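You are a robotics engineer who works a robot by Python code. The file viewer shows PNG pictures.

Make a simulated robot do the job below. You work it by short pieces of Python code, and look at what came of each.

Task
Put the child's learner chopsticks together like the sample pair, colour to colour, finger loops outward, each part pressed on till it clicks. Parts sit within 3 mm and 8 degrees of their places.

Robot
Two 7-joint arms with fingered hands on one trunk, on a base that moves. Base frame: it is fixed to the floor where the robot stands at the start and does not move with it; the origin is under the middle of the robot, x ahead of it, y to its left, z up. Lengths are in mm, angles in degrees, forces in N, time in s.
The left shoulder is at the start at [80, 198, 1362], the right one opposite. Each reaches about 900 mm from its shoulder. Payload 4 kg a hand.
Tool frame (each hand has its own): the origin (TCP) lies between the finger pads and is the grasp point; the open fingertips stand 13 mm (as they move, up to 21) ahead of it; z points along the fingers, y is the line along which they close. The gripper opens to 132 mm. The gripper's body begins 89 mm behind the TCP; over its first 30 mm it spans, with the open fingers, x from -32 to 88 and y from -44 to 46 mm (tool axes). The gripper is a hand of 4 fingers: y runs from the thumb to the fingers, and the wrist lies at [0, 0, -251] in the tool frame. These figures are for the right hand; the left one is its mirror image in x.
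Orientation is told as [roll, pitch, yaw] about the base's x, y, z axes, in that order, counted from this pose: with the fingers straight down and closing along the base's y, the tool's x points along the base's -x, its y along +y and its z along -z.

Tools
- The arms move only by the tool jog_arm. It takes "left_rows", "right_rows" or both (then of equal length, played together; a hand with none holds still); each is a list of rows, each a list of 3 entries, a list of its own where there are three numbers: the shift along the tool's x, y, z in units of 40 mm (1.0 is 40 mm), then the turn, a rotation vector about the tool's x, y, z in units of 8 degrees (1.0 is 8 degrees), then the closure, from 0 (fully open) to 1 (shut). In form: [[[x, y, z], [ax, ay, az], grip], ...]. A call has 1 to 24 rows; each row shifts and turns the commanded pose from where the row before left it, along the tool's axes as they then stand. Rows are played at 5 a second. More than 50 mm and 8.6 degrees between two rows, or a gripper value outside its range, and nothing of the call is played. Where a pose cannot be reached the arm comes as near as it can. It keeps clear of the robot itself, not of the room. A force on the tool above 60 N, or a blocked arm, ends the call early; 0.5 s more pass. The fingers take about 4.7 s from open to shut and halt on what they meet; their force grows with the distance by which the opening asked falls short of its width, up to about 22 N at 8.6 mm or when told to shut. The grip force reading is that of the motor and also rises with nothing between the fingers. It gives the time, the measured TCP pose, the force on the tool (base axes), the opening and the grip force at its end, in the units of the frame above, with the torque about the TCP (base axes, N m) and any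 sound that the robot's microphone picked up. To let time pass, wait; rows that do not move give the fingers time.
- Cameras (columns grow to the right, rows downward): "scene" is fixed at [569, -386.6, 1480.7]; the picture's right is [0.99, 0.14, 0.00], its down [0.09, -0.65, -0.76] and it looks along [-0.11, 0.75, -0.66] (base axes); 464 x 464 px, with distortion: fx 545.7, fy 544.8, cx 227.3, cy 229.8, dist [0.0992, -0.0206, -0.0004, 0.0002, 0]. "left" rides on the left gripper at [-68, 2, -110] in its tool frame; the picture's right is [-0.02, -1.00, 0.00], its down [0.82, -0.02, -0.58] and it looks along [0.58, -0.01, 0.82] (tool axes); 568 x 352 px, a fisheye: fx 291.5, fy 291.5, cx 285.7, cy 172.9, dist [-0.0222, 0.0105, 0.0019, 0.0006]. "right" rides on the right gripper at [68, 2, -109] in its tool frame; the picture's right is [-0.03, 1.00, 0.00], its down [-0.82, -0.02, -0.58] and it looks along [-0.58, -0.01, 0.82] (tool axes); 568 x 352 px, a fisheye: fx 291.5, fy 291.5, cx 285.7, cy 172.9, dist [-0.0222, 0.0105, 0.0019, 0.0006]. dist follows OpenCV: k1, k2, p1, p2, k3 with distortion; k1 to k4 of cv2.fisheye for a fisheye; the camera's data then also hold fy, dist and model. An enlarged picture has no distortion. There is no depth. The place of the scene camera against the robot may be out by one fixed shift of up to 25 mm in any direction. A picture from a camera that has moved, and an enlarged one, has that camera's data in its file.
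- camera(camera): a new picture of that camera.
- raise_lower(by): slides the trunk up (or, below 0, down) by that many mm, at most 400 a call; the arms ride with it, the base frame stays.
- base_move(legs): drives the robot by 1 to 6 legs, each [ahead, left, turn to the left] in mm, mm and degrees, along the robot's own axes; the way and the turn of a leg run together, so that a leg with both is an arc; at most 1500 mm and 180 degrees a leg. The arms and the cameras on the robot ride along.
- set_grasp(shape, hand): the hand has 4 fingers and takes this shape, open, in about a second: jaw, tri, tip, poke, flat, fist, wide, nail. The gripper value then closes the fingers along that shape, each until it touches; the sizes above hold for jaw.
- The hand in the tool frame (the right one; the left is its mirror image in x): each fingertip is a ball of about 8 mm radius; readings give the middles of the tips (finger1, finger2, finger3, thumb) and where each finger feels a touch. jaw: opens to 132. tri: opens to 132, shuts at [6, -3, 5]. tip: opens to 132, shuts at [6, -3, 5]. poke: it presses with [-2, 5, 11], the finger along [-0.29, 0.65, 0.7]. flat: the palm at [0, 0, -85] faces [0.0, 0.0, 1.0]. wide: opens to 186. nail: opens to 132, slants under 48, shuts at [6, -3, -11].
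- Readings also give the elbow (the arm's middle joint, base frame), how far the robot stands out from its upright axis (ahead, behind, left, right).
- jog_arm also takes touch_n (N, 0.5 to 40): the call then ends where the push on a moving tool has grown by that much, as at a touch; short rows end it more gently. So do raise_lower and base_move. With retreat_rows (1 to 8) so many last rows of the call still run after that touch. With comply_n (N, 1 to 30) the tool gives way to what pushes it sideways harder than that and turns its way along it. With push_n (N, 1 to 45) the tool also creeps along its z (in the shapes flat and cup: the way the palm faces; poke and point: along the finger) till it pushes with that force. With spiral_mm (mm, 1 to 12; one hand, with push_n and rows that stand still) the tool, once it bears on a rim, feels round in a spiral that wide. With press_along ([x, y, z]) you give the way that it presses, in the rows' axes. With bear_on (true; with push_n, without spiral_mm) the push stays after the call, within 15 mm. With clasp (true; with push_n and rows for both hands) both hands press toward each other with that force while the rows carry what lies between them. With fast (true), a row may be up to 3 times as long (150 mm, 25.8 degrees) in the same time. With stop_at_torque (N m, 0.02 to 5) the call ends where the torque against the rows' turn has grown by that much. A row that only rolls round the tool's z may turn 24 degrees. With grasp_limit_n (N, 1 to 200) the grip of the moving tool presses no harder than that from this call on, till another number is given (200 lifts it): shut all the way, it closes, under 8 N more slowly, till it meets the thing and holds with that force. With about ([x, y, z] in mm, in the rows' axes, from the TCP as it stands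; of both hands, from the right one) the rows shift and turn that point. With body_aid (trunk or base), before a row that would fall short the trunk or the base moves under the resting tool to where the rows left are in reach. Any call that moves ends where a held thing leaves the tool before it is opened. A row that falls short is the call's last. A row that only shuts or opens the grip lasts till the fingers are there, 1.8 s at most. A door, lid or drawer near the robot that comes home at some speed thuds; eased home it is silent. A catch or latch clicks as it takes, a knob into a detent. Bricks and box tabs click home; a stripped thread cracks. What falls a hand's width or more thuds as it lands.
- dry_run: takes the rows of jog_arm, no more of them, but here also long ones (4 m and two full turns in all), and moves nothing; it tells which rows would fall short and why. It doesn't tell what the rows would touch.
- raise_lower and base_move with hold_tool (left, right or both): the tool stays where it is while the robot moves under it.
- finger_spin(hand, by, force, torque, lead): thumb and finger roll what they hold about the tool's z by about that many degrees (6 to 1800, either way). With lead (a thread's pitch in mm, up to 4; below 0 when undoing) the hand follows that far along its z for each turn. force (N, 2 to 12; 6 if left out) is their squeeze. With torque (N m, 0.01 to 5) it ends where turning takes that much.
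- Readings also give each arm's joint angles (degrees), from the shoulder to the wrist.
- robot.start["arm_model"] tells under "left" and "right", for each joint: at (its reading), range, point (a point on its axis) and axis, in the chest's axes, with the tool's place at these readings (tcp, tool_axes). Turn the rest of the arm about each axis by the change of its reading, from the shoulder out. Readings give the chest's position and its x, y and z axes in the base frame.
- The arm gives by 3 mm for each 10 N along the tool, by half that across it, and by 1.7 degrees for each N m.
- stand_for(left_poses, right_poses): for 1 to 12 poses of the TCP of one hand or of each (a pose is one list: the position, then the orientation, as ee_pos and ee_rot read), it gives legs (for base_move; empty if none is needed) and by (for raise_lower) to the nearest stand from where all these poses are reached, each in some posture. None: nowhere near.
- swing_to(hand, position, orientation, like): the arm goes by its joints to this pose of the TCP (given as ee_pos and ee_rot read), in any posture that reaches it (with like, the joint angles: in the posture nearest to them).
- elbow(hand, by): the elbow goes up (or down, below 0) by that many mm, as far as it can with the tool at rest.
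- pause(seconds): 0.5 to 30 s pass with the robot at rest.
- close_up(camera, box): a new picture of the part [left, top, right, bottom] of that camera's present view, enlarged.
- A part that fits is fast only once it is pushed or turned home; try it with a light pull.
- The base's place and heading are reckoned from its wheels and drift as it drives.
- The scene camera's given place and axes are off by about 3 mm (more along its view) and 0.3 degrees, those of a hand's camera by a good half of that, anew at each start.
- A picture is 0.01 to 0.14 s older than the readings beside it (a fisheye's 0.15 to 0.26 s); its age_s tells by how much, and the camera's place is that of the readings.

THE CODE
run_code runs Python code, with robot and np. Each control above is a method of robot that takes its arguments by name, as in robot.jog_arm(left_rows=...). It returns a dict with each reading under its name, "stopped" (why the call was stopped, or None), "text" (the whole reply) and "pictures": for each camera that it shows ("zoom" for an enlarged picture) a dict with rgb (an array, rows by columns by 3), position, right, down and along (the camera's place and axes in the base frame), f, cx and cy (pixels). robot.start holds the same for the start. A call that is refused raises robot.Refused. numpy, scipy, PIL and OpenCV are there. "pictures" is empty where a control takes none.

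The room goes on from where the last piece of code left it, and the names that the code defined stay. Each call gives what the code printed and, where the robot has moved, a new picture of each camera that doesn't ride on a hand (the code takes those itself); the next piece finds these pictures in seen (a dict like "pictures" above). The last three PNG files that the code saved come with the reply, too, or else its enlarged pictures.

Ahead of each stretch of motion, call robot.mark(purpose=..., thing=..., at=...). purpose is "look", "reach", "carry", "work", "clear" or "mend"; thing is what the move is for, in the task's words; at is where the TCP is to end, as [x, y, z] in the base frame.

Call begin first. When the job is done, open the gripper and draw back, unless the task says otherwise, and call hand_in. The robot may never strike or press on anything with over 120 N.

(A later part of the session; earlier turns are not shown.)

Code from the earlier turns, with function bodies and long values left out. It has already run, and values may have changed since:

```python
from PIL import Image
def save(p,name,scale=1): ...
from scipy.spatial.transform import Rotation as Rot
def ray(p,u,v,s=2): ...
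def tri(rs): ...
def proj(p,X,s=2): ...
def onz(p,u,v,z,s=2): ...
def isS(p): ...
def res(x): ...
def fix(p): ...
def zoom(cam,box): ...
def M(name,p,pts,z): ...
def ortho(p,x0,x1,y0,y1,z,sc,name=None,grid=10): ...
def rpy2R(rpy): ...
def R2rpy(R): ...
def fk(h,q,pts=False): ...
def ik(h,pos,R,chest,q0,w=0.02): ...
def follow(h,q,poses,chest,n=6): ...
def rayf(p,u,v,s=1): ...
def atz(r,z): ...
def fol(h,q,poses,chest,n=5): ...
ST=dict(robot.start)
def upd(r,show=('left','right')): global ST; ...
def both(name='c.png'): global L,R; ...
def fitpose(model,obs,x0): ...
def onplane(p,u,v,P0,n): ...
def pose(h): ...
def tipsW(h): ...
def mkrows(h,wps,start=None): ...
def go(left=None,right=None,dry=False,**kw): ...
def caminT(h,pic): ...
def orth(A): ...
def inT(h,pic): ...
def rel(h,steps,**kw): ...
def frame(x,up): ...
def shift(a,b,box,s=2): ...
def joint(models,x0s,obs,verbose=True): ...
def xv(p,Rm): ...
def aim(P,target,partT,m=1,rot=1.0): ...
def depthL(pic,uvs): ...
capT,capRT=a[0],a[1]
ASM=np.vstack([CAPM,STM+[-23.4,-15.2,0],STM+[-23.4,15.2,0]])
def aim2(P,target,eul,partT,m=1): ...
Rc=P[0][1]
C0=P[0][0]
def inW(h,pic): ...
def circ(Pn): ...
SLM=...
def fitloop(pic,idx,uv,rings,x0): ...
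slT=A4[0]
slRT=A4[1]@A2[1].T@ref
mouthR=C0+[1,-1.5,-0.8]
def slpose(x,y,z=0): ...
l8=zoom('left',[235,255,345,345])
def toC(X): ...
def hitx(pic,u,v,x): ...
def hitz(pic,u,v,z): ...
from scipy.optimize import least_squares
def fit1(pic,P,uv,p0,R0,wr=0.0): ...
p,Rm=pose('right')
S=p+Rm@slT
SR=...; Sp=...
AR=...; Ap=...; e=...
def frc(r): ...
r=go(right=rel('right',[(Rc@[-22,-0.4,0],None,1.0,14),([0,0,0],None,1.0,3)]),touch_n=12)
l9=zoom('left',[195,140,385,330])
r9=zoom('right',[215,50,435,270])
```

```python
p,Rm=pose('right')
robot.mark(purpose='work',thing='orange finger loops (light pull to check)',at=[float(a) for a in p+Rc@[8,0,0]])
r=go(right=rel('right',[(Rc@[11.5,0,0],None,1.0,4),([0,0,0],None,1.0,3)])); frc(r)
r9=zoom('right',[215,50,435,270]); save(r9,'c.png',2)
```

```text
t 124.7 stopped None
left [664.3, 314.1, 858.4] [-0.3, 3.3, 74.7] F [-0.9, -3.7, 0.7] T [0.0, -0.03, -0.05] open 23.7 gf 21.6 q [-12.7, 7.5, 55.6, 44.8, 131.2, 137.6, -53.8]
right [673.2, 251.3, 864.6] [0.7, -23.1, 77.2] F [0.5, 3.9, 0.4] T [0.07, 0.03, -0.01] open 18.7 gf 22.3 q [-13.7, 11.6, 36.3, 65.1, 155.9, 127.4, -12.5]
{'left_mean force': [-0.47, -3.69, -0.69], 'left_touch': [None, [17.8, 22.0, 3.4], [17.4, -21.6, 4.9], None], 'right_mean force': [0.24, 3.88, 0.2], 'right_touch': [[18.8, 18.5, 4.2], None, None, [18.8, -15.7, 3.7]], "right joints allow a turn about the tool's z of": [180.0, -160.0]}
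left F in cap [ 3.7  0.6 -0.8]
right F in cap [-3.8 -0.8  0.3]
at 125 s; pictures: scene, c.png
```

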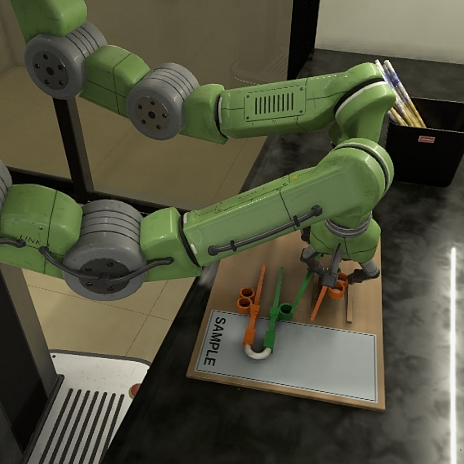

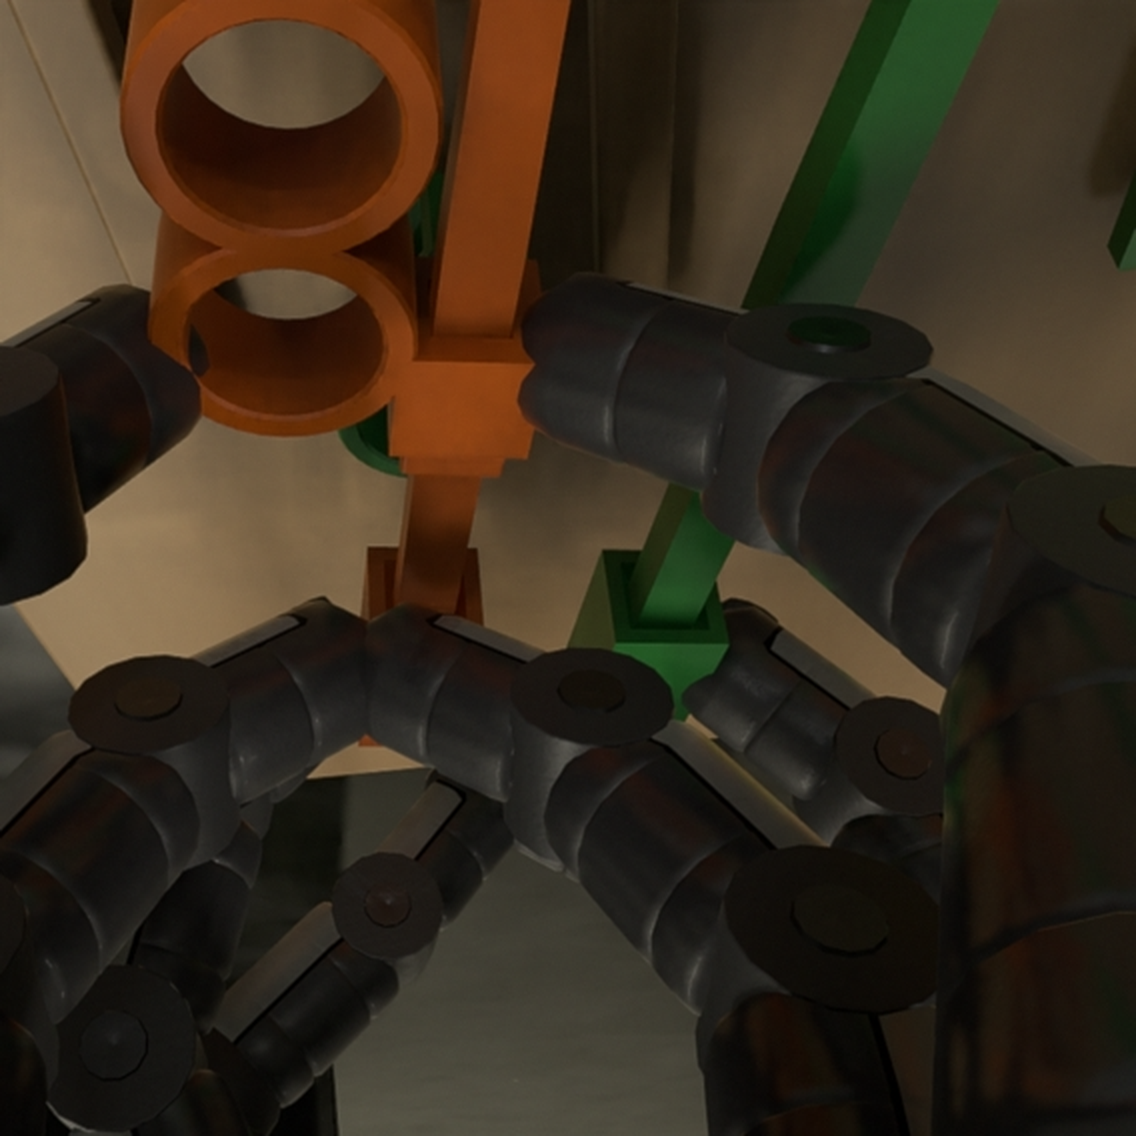

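```python
p,Rm=pose('right')
print({k:v for k,v in ST.items() if 'right' in k and ('tip' in k or 'finger' in k)})
T=np.array(tipsW('right')); 
Sp,SR,e=fit1(r9,SLM[[3,2,5,8,9]],[(389,456),(528,458),(537,260),(433,336),(513,338)],p+Rm@slT,Rm@slRT,5); print(e)
print('tips in sleeve (cam)',(T-Sp)@SR)
print('tips in sleeve (kin)',(T-(p+Rm@slT))@(Rm@slRT))
# silhouette of inner finger from l8, put on the finger plane (tool x=18)
pr=np.array([643.8,141.1,869.2]); Rr=rpy2R([0.6,-22.9,77.1])
S8=C0+Rc@[156.5,16.3,2.3]; 
n=Rr[:,0]; P0=S8-Rr@slT+Rr@[18,0,0]
for uv in [(497,671),(420,716),(425,735),(376,788),(328,842),(533,705)]:
    o,d=ray(l8,*uv); X=o+d*((P0-o)@n)/(d@n); print(uv,Rc.T@(X-S8), Rr.T@(X-(S8-Rr@slT)))
```

```text
{'right_finger_force': 22.3, 'right_fingertips': [[17.4, 22.5, 3.9], [-17.3, 6.3, 4.0], [-18.0, -2.6, 5.3], [19.2, -21.0, 4.1]]}
[ 1.   0.  -0.4  0.1  0.2 -1.3 -0.   0.9 -0.8  0.3  0.4  0.2 -0.6]
tips in sleeve (cam) [[  2.31  -9.23   5.36]
 [-30.38   5.12  19.21]
 [-32.05  13.94  18.29]
 [  1.36  34.28   4.4 ]]
tips in sleeve (kin) [[  2.42 -10.85   6.13]
 [-30.22   3.58  20.01]
 [-31.88  12.4   19.09]
 [  1.56  32.66   5.12]]
(497, 671) [ -2.01 -10.79  -5.31] [18.   22.16 16.15]
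(420, 716) [ -0.12 -18.09  -1.94] [18.   29.57 12.49]
(425, 735) [  0.5  -17.58  -0.49] [18.   29.09 10.9 ]
(376, 788) [  2.49 -22.09   3.45] [18.   33.72  6.6 ]
(328, 842) [  4.47 -26.44   7.4 ] [18.   38.18  2.3 ]
(533, 705) [-1.   -7.32 -2.63] [18.   18.76 13.21]
at 125 s; pictures: none, as the robot has not moved
```

```python
hd=np.radians(139.5); ag=np.array([np.cos(hd),np.sin(hd),0]); rg=np.array([np.sin(hd),-np.cos(hd),0])
RG=Rot.from_rotvec(ag*2,degrees=True).as_matrix()@rpy2R([0,-25,-40.5])
Sg=np.array([662,255,0.]); tg=Sg+5.5*ag+11*rg-14.2*ag+[0,0,840]
print(tg,R2rpy(RG))
p,Rm=pose('right'); pl,Rl=pose('left')
p1=p+Rc@[-2,0,0]
wr=[(p1,None,1.0,1),(None,None,0.712,1),(p1+[0,0,14]+Rc@[2,0,0],None,None,2),(p1+[0,0,42]+Rc@[10,0,0],None,None,2),(p1+[0,0,50]+Rc@[12,0,0],None,None,1),(tg+[0,0,32],RG,0.68,14),(None,None,None,3)]
wl=[(None,None,1.0,5),(pl+[-3,12,1],None,None,1),([615,505,862],None,None,8)]
go(left=wl,right=wr,dry=True)
```

```text
[675.76 257.71 840.  ] [ -2.21 -24.98 -39.57]
every row is in reach
left fingertips at the last pose, as now bent (base frame): [[613.0, 525.0, 861.0], [585.0, 496.0, 859.0], [637.0, 482.0, 858.0], [624.0, 524.0, 862.0]]
right fingertips at the last pose, as now bent (base frame): [[680.0, 282.0, 860.0], [694.0, 249.0, 875.0], [689.0, 241.0, 875.0], [651.0, 249.0, 861.0]]
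at 125 s; pictures: scene
```

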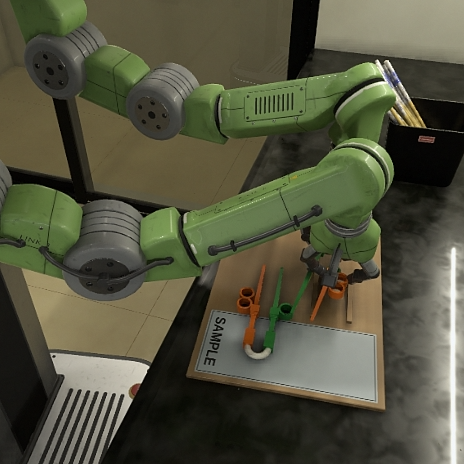

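```python
robot.mark(purpose='clear',thing='orange finger loops',at=[float(a) for a in p1+[0,0,42]+Rc@[10,0,0]])
r=go(right=[(p1,None,1.0,1),(None,None,0.708,1),(None,None,None,1)]); frc(r)
if r['right_opening']>36 and np.linalg.norm(r['right_ft_force'])<3:
    r=go(right=rel('right',[([0,0,14]+Rc@[2,0,0],None,None,2),([0,0,30]+Rc@[9,0,0],None,None,2)]))
l9=zoom('left',[195,140,385,330]); save(l9,'b.png',2)
```

```text
t 126.4 stopped None
left [664.1, 315.8, 856.3] [-0.2, 3.0, 74.4] F [-2.2, 0.3, -1.8] T [0.03, 0.03, -0.17] open 23.3 gf 22.2 q [-12.6, 7.4, 55.7, 44.8, 131.0, 137.6, -54.1]
right [674.7, 251.3, 863.9] [0.6, -22.9, 77.3] F [1.7, 0.4, 0.1] T [-0.01, -0.01, 0.05] open 41.3 gf 0.0 q [-13.8, 12.1, 36.1, 64.7, 155.8, 127.2, -12.4]
{'left_mean force': [-1.98, 0.54, -0.78], 'left_touch': [None, [19.5, 21.8, 5.2], [17.9, -21.7, 5.6], None], 'right_mean force': [2.16, -0.28, 0.31], 'right_touch': [[20.6, 44.4, 4.6], None, None, None], "right joints allow a turn about the tool's z of": [180.0, -160.0]}
left F in cap [ 0.  -2.  -0.8]
right F in cap [-0.3  2.2  0.3]
t 127.7 stopped None
left [664.5, 315.7, 856.7] [-0.3, 3.1, 74.8] F [0.3, -1.5, -0.6] T [-0.01, -0.01, -0.05] open 23.4 gf 22.1 q [-12.6, 7.5, 55.6, 44.8, 131.1, 137.6, -53.8]
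right [670.6, 242.0, 908.9] [0.5, -22.9, 77.1] F [0.2, 0.0, 0.7] T [-0.01, 0.01, 0.03] open 39.2 gf 0.0 q [-12.7, 11.0, 42.6, 65.3, 149.7, 137.5, -17.9]
{'left_touch': [None, [18.5, 22.1, 4.8], [17.1, -22.2, 4.8], None], "right joints allow a turn about the tool's z of": [190.0, -160.0]}
at 128 s; pictures: scene, b.png
```

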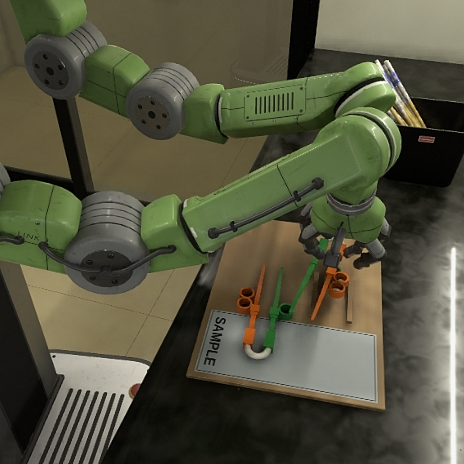

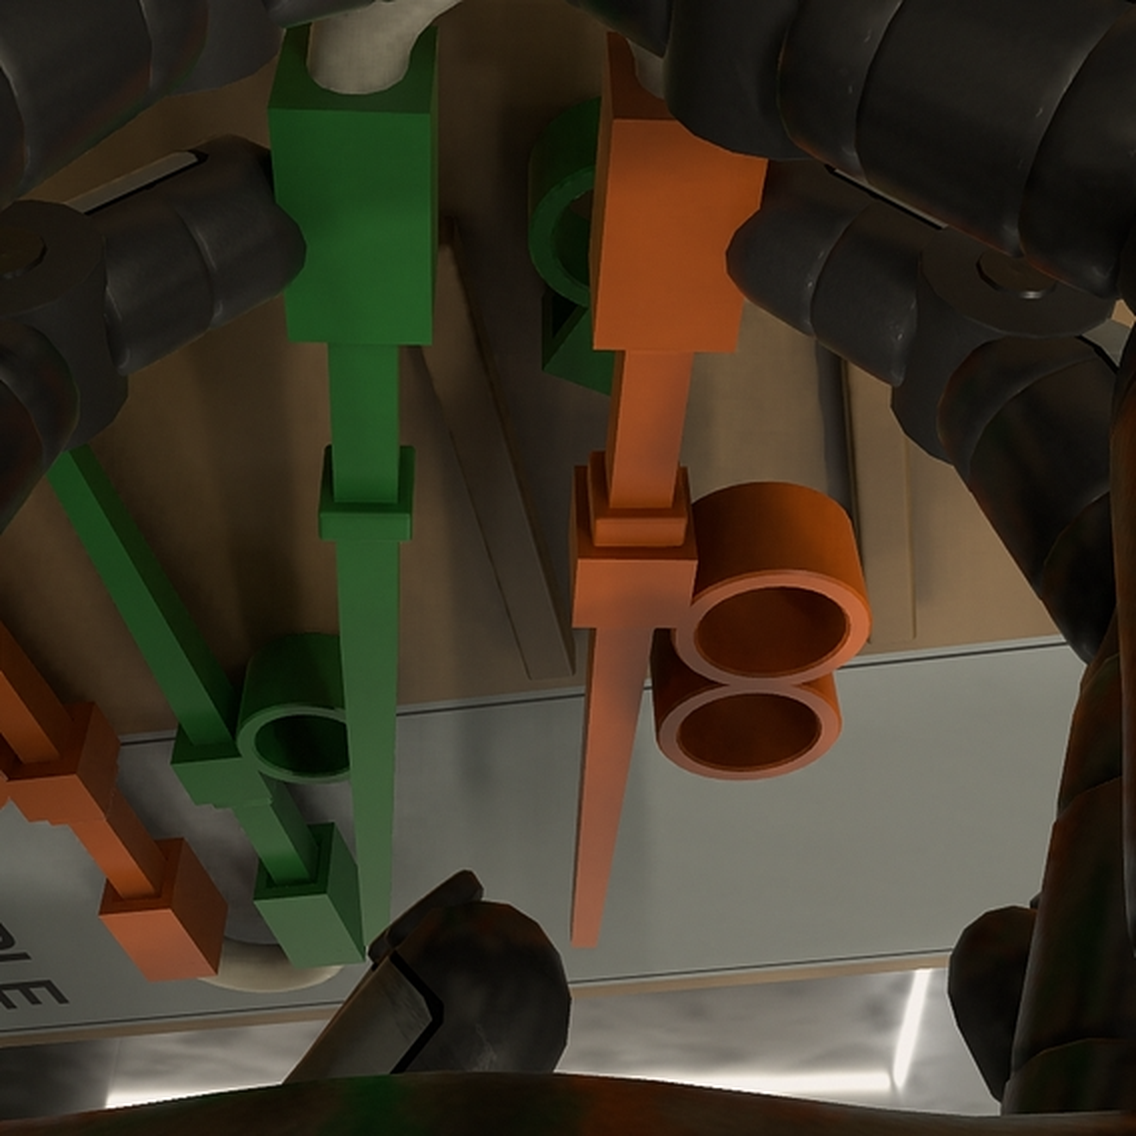

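```python
l10=l9
robot.mark(purpose='reach',thing='green finger loop',at=[float(a) for a in tg])
pl,Rl=pose('left')
r=go(left=[(pl+[-3,12,1],None,1.0,1),([618,493,861],None,None,8),([615,505,862],None,None,1)],right=[(tg+[0,0,30],RG,0.68,15),(None,None,None,3)])
l9=zoom('left',[195,140,385,330]); save(l9,'b.png',2)
r9=zoom('right',[175,0,395,220]); save(r9,'c.png',2)
```

```text
t 132.2 stopped None
left [615.5, 503.9, 865.2] [-0.3, 3.1, 74.8] F [-0.7, -1.3, -0.5] T [0.04, -0.01, 0.0] open 23.2 gf 22.0 q [10.6, -10.0, 72.3, 47.2, 126.6, 143.3, -81.3]
right [676.4, 257.4, 868.0] [-2.3, -24.7, -39.3] F [1.7, 0.2, -0.2] T [-0.01, -0.05, 0.02] open 42.1 gf 0.0 q [-35.1, 20.9, 26.0, 65.4, 104.5, 134.5, 106.5]
{'left_mean force': [-0.01, 0.0, -0.28], 'left_touch': [None, [18.5, 22.2, 6.7], [17.8, -22.0, 5.4], None], 'right_mean force': [-0.04, -0.13, 0.21], "left joints allow a turn about the tool's z of": [100.0, -270.0], "right joints allow a turn about the tool's z of": [70.0, -300.0]}
at 132 s; pictures: scene, b.png, c.png
```

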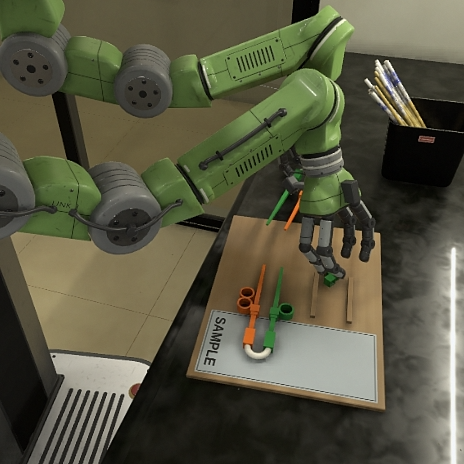

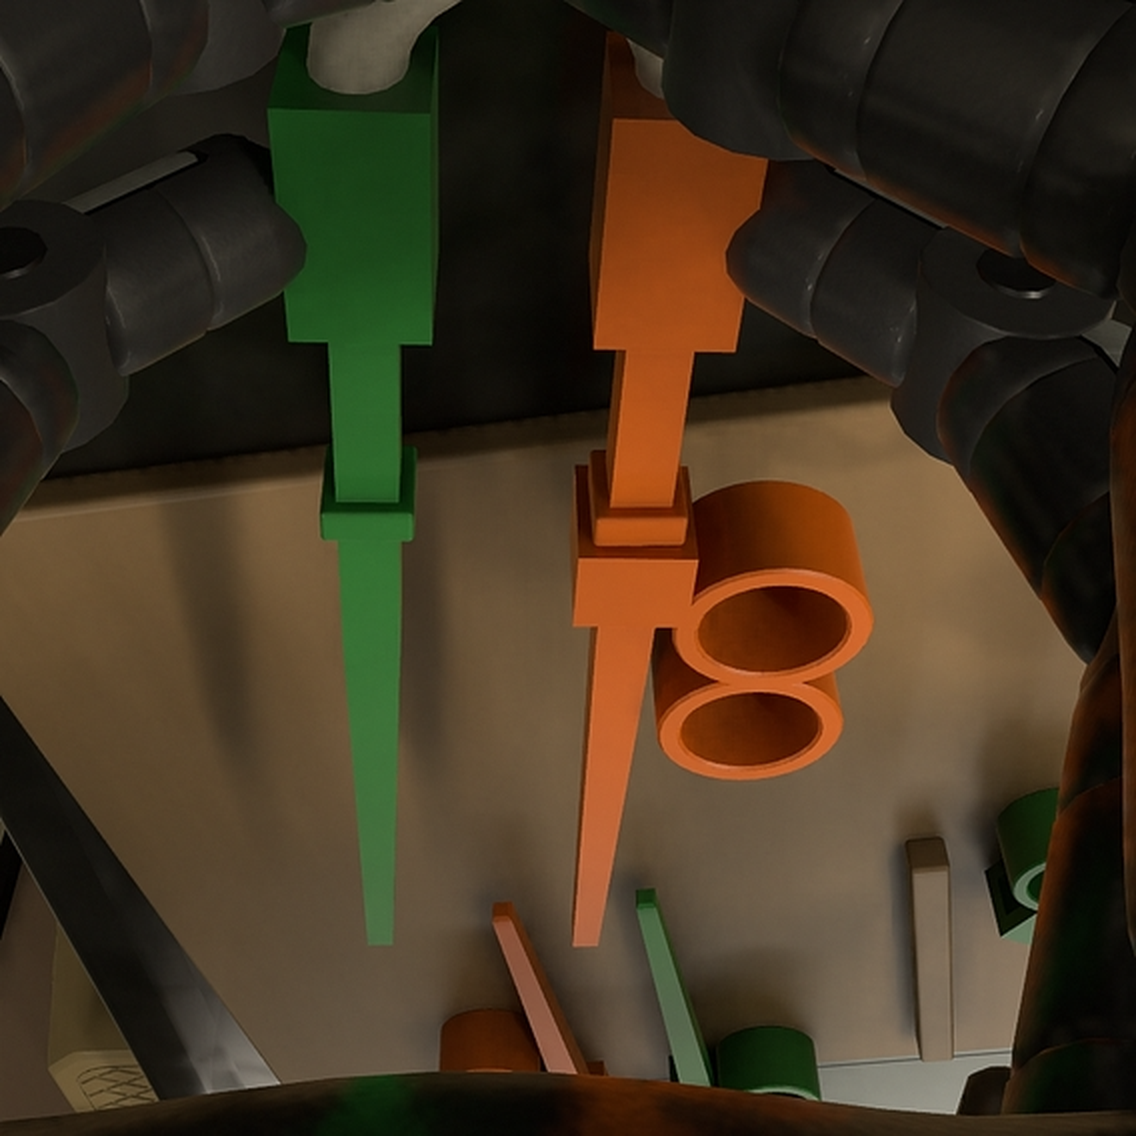

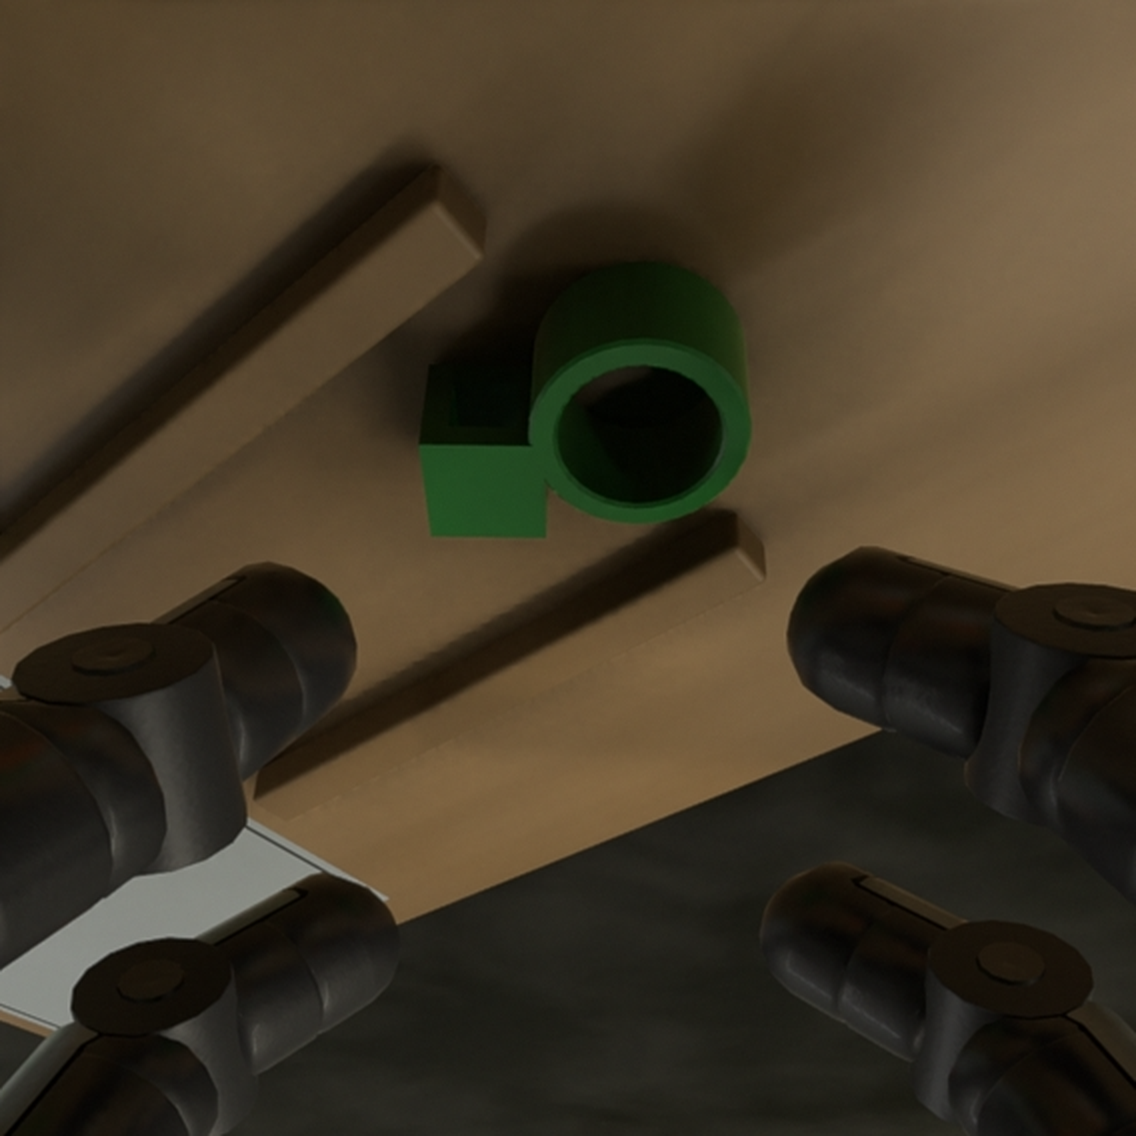

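```python
p,Rm=pose('right')
Rg0=np.c_[ag,-rg,[0,0,1]]
# sleeve frame: x tipward, y left.  front+y, rear-y, rear+y top, front+y bottom
def fitflat(pic,P,uv,ringpts,z=None):
    def mk(x):
        Rm=Rot.from_euler('z',x[3],degrees=True).as_matrix(); return np.array([x[0],x[1],x[2] if z is None else z]),Rm
    def f(x):
        c,Rm=mk(x); e=list((proj(pic,c+P@Rm.T)-uv).ravel())
        for u,v in ringpts:
            o,d=ray(pic,u,v); X=o+d*(c[2]+6.95-o[2])/d[2]; q=Rm.T@(X-c)
            e.append(8*(np.hypot(q[0]-x[4],q[1]-x[5])-x[6]))
        return np.r_[e,8*(x[5]+17.35),8*(x[6]-12)]
    s=least_squares(f,[662,255,822,139.5,7.4,-17.35,12]); return s.x,np.round(s.fun,1)
uv=np.array([(420,444),(546,537),(431,535),(430,365)],float)
rp=[(640,339),(751,425),(640,523),(529,430),(720,491),(563,497),(715,364),(565,364)]
for z in (None,822.0):
    x,e=fitflat(r9,SLM[[0,2,3,4]],uv,rp,z); print(x,e)
    c=np.array([x[0],x[1],x[2] if z is None else z]); Rs=Rot.from_euler('z',x[3],degrees=True).as_matrix()
    print('tips',np.array([Rs.T@(p+Rm@t-c) for t in ([18,29,5],[18,-29,5])]))
    print('rail1',[np.round(Rs.T@(np.array(onz(r9,u,v,c[2]-1))-c),1) for u,v in [(483,257),(437,200),(240,437),(0,630)]])
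    print('rail2',[np.round(Rs.T@(np.array(onz(r9,u,v,c[2]-1))-c),1) for u,v in [(737,544),(765,580),(255,797)]])
pl,Rl=pose('left')
for uv_ in [(368,945),(393,945),(573,946),(599,946)]:
    o,d=ray(l9,*uv_); Rk=Rl@capRT; oc=Rk.T@(o-(pl+Rl@capT)); dc=Rk.T@d; print(oc+dc*(142.6-oc[0])/dc[0])
```

```text
[662.42 256.44 820.91 138.07   8.12 -17.43  12.12] [-0.2  0.1  0.1  0.8  0.4  0.4  0.2 -1.2  0.2  1.3  1.   0.3 -0.3 -1.1 -1.   0.6 -0.6  0.9]
tips [[  5.33 -38.17  33.97]
 [  3.64  19.77  36.09]]
rail1 [array([23.7, -0.6, -1. ]), array([29.5,  3.6, -1. ]), array([ 0.6, 29.8, -1. ]), array([-33.9,  72.5,  -1. ])]
rail2 [array([-14.6, -31.3,  -1. ]), array([-20.9, -35.7,  -1. ]), array([-74.4,  44.6,  -1. ])]
[   661.82    257.16 -13412.34    138.23      8.02    -17.31     12.01] [-0.9  0.1  0.9  1.3  0.2  1.2 -0.4 -2.   0.1  1.   0.8  0.4 -0.6 -1.  -1.2  0.6  0.3  0.1]
tips [[  4.29 -38.05  32.88]
 [  2.77  19.89  35.  ]]
rail1 [array([23.4, -0.7, -1. ]), array([29.2,  3.5, -1. ]), array([ 0.7, 29.6, -1. ]), array([-33.4,  71.9,  -1. ])]
rail2 [array([-14.6, -30.9,  -1. ]), array([-20.8, -35.4,  -1. ]), array([-73.6,  44.4,  -1. ])]
[142.6  -22.3   -1.91]
[142.6  -18.28  -1.95]
[142.6   10.84  -2.09]
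[142.6   15.07  -2.13]
at 132 s; pictures: none, as the robot has not moved
```

```python
cg=np.array([662.1,256.8,821.5]); Rs=Rot.from_euler('z',138.15,degrees=True).as_matrix()
p,Rm=pose('right')
R2=Rot.from_euler('z',1.6,degrees=True).as_matrix()@Rm
thumb=cg+Rs@[2.4,16.7,15.0]
p2=thumb-R2@[18,-29,5]; print(p2-p, Rs.T@(p2+R2@[18,29,5]-cg))
r=go(right=[(np.r_[p2[:2],p[2]-9],R2,0.68,2),(p2,None,None,3),(None,None,None,3)],touch_n=2.5)
r9=zoom('right',[175,20,395,240]); save(r9,'c.png',2)
s9=zoom('scene',[285,235,375,325]); save(s9,'a.png',2)
```

```text
[  2.28   2.63 -20.5 ] [  5.62 -41.17  12.89]
t 133.9 stopped None
left [615.4, 504.0, 865.2] [-0.3, 3.1, 74.8] F [-0.5, 0.0, -0.9] T [0.03, 0.01, -0.02] open 23.2 gf 22.3 q [10.7, -10.0, 72.3, 47.2, 126.7, 143.3, -81.3]
right [679.5, 258.6, 848.7] [-2.2, -25.1, -38.0] F [0.6, -0.9, 0.4] T [0.01, 0.0, -0.01] open 42.1 gf 0.0 q [-35.1, 21.3, 22.7, 65.7, 108.3, 129.1, 110.1]
{'left_mean force': [0.13, -0.45, -0.22], 'left_touch': [None, [17.8, 21.6, 4.6], [17.5, -21.2, 5.3], None], 'right_mean force': [0.01, -0.03, 0.08], "right joints allow a turn about the tool's z of": [60.0, -300.0]}
at 134 s; pictures: scene, c.png, a.png
```

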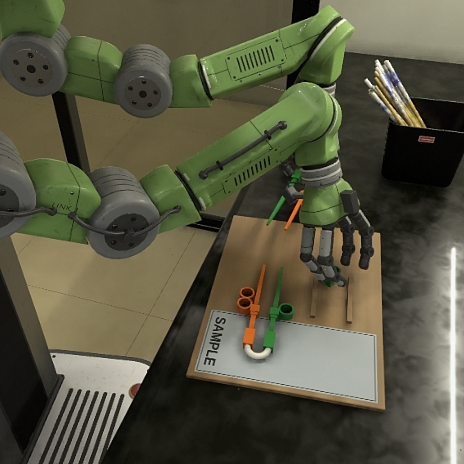

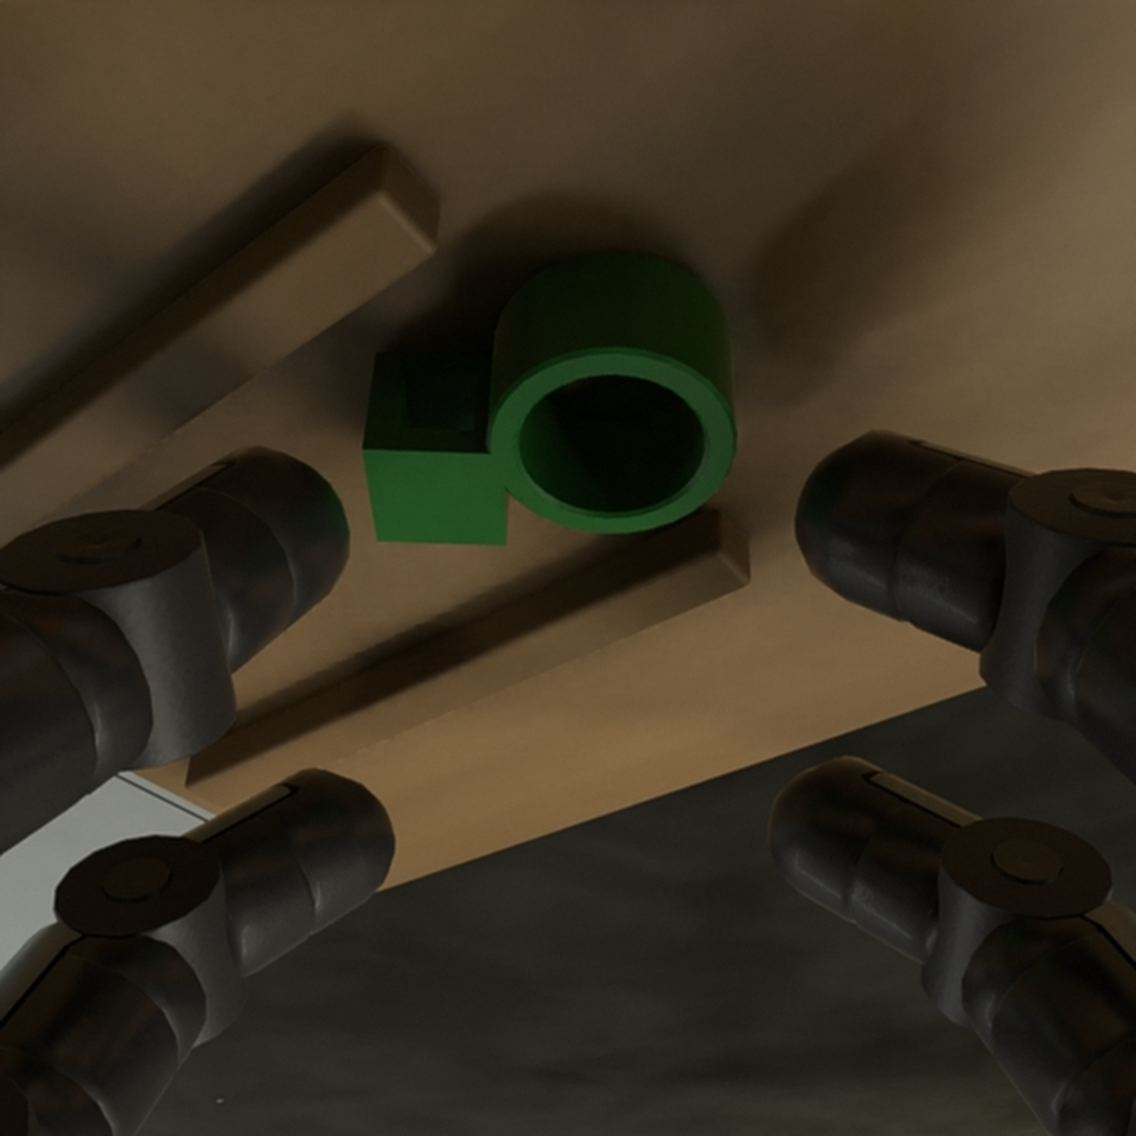

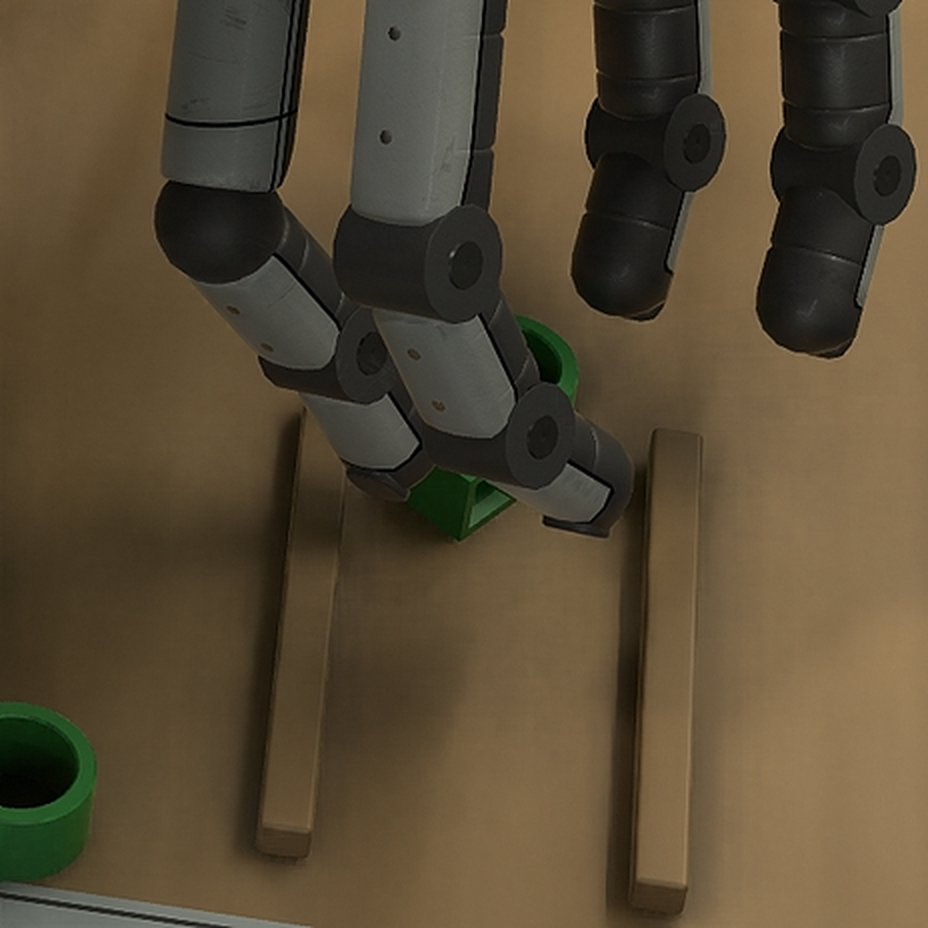

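```python
p,Rm=pose('right')
uv=np.array([(363,448),(505,546),(377,540),(376,353)],float)
rp=[(612,348),(737,440),(612,534),(488,435),(700,506),(525,503),(697,375),(530,373)]
x,e=fitflat(r9,SLM[[0,2,3,4]],uv,rp,None); print(x,e)
c=x[:3]; Rs=Rot.from_euler('z',x[3],degrees=True).as_matrix()
print('tips',np.array([Rs.T@(p+Rm@t-c) for t in ([18,29,5],[18,-29,5])]))
print('tips read',(np.array(tipsW('right'))-c)@Rs)
print(proj(r9,np.array([p+Rm@t for t in ([18,21,5],[18,-21,5],[18,29,5],[18,-29,5])])))
print('rail1',[np.round(Rs.T@(np.array(onz(r9,u,v,c[2]-1))-c),1) for u,v in [(435,250),(150,447)]])
```

```text
[660.86 254.97 820.33 137.84   8.22 -17.52  12.07] [ 0.   1.   0.6  0.2 -0.6  0.7  1.1 -1.8  1.1  0.4  1.8  0.7  0.3 -2.5 -1.  -0.2 -1.3  0.6]
tips [[  4.38 -42.91  15.2 ]
 [  1.12  14.96  17.22]]
tips read [[  4.05 -43.44  15.36]
 [-27.78 -44.36  30.65]
 [-31.84  12.58  32.26]
 [  0.94  15.06  16.86]]
[[786.7  552.47]
 [357.65 561.99]
 [868.85 550.64]
 [276.35 563.79]]
rail1 [array([23.6, -0.5, -1. ]), array([-2.4, 31.6, -1. ])]
at 134 s; pictures: none, as the robot has not moved
```

```python
r=go(right=rel('right',[(Rs@[0,0.5,-4],None,0.68,1),([0,0,-8],None,None,7)]),touch_n=1.5)
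r9=zoom('right',[175,20,395,240]); save(r9,'c.png',2)
s9=zoom('scene',[285,235,375,325]); save(s9,'a.png',2)
```

```text
t 136.2 stopped stopped in row 8 (right hand): the force on the tool changed by as much as was asked; the commanded pose now lies on the row's line, as far along as the tool got
left [615.5, 504.0, 865.2] [-0.3, 3.1, 74.8] F [-0.3, -0.3, 1.1] T [0.01, 0.01, 0.02] open 23.2 gf 22.1 q [10.7, -10.0, 72.3, 47.2, 126.7, 143.3, -81.3]
right [679.7, 258.3, 841.0] [-2.2, -25.1, -38.0] F [-0.9, -1.2, 0.2] T [0.02, 0.0, -0.02] open 42.2 gf 0.1 q [-35.0, 21.6, 21.3, 65.5, 109.8, 127.0, 111.9]
{'left_touch': [None, [18.0, 22.3, 5.5], [17.6, -21.7, 5.0], None], 'right_touch': [[23.0, 29.1, 14.3], None, None, None], "right joints allow a turn about the tool's z of": [60.0, -300.0], 'stopped in row 8 (right hand)': "the force on the tool changed by as much as was asked; the commanded pose now lies on the row's line, as far along as the tool got"}
at 136 s; pictures: scene, c.png, a.png
```

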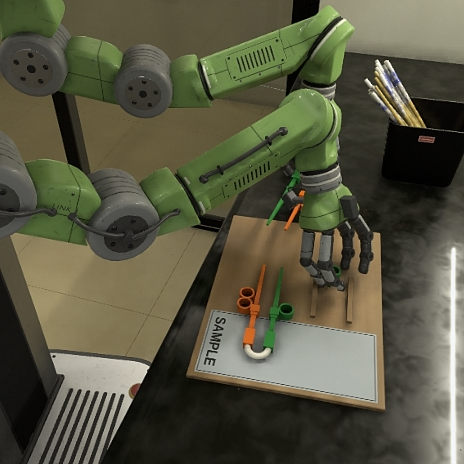

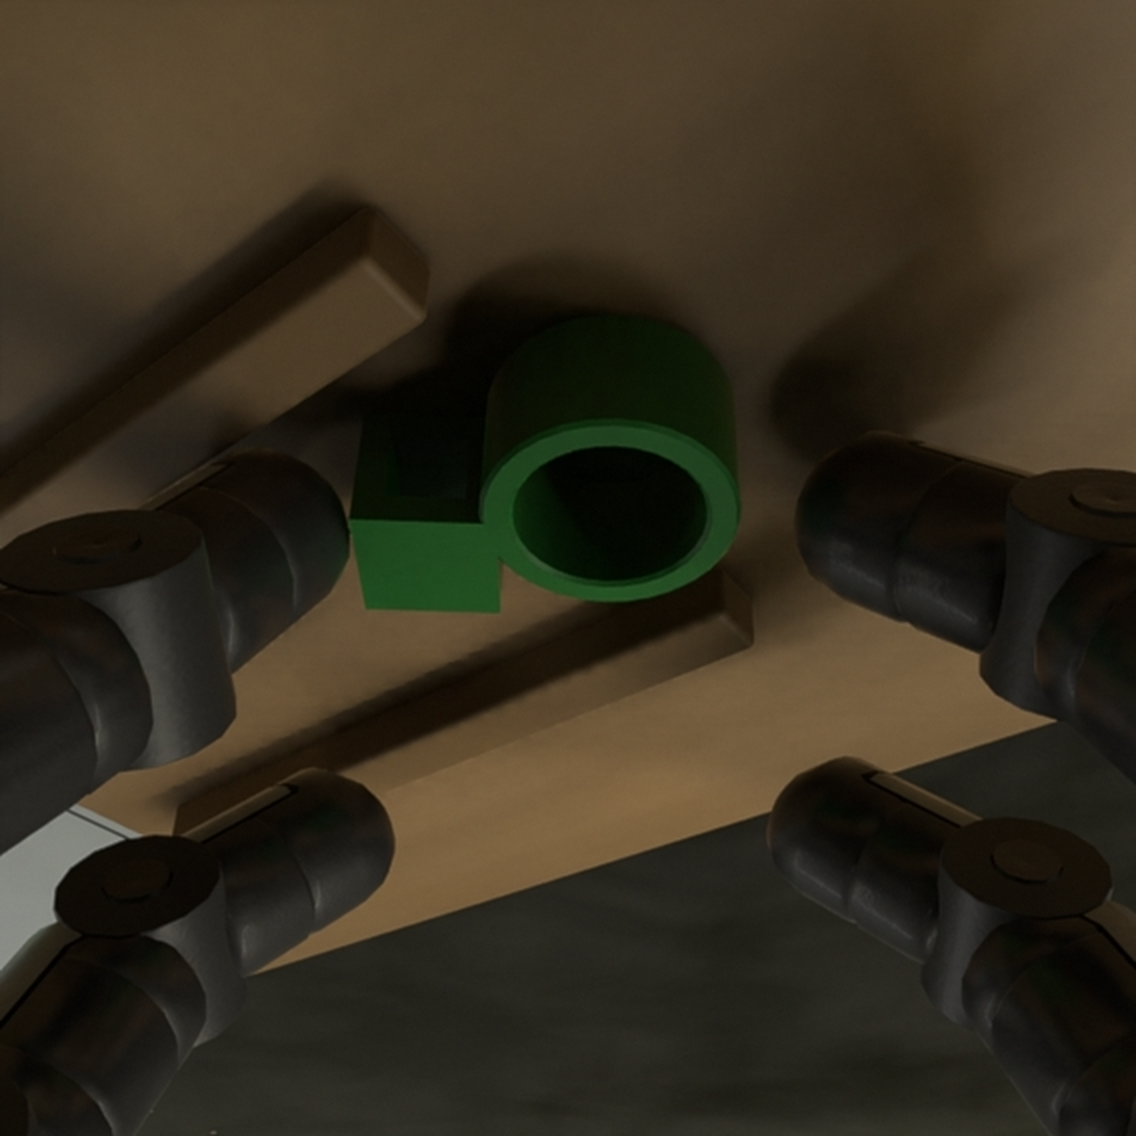

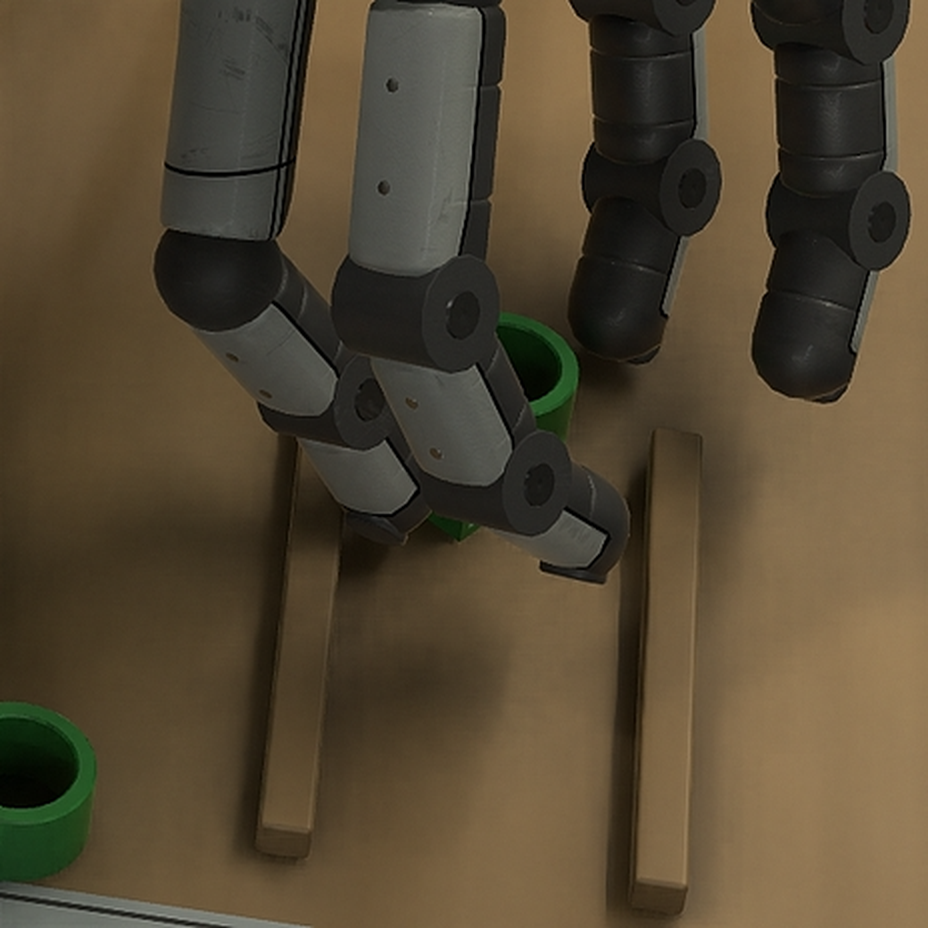

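```python
r=go(right=rel('right',[(Rs@[0,0.6,0.6],None,0.71,1),([0,0,0],None,1.0,1),([0,0,0],None,1.0,2)]))
r9=zoom('right',[175,20,395,240]); save(r9,'c.png',2)
```

```text
t 137.3 stopped None
left [615.5, 504.0, 865.2] [-0.3, 3.1, 74.8] F [-0.5, -0.9, -0.4] T [0.03, 0.01, 0.0] open 23.2 gf 22.1 q [10.7, -10.0, 72.3, 47.2, 126.7, 143.3, -81.3]
right [678.0, 258.7, 839.7] [-2.2, -25.1, -38.0] F [-0.2, 0.0, 0.0] T [-0.02, 0.02, -0.02] open 27.8 gf 22.4 q [-35.1, 21.4, 21.5, 65.7, 109.6, 127.2, 111.7]
{'left_mean force': [0.76, -0.15, -0.52], 'left_touch': [None, [18.2, 22.5, 5.0], [17.9, -21.6, 5.1], None], 'right_mean force': [0.28, -0.15, -0.32], 'right_touch': [[20.2, 18.1, 4.2], None, None, [17.2, -17.2, 3.9]], "right joints allow a turn about the tool's z of": [60.0, -300.0]}
at 137 s; pictures: scene, c.png
```

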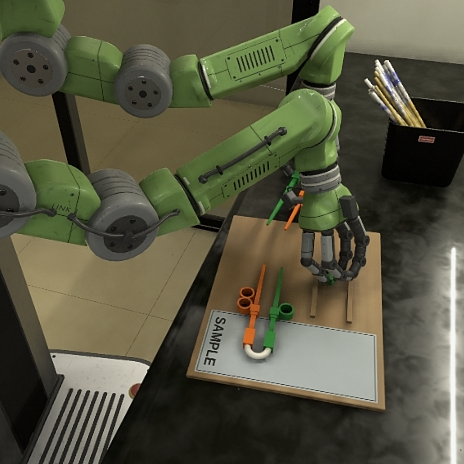

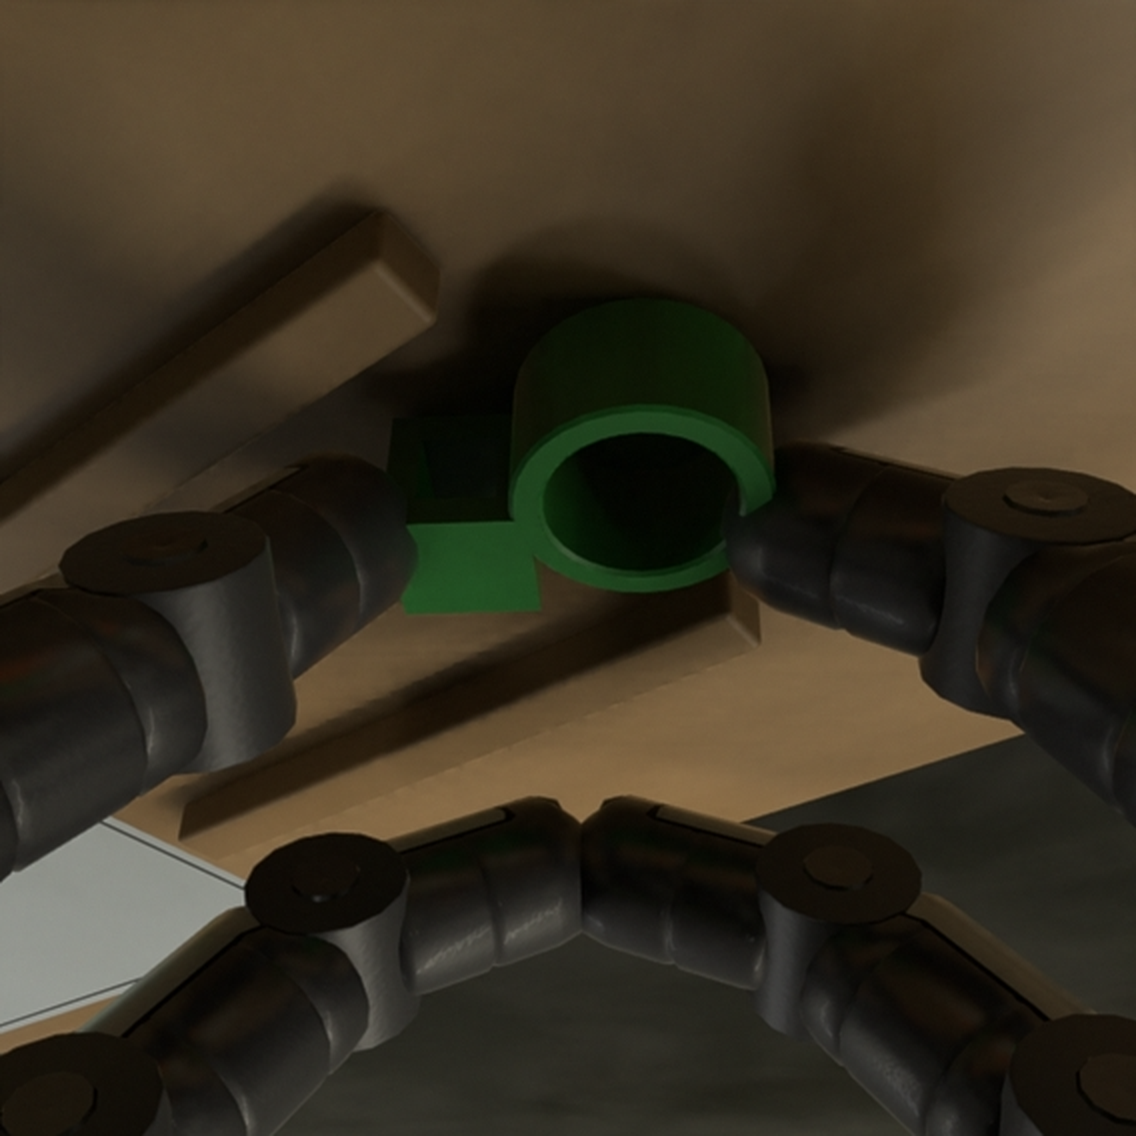

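```python
rg1=zoom('right',[240,65,340,165]); im=np.asarray(rg1['rgb']).astype(float); Image.fromarray((255*(im/255)**0.55).astype('uint8')).resize((1136,1136),Image.LANCZOS).save('c.png')
```

```text
at 137 s; pictures: c.png
```

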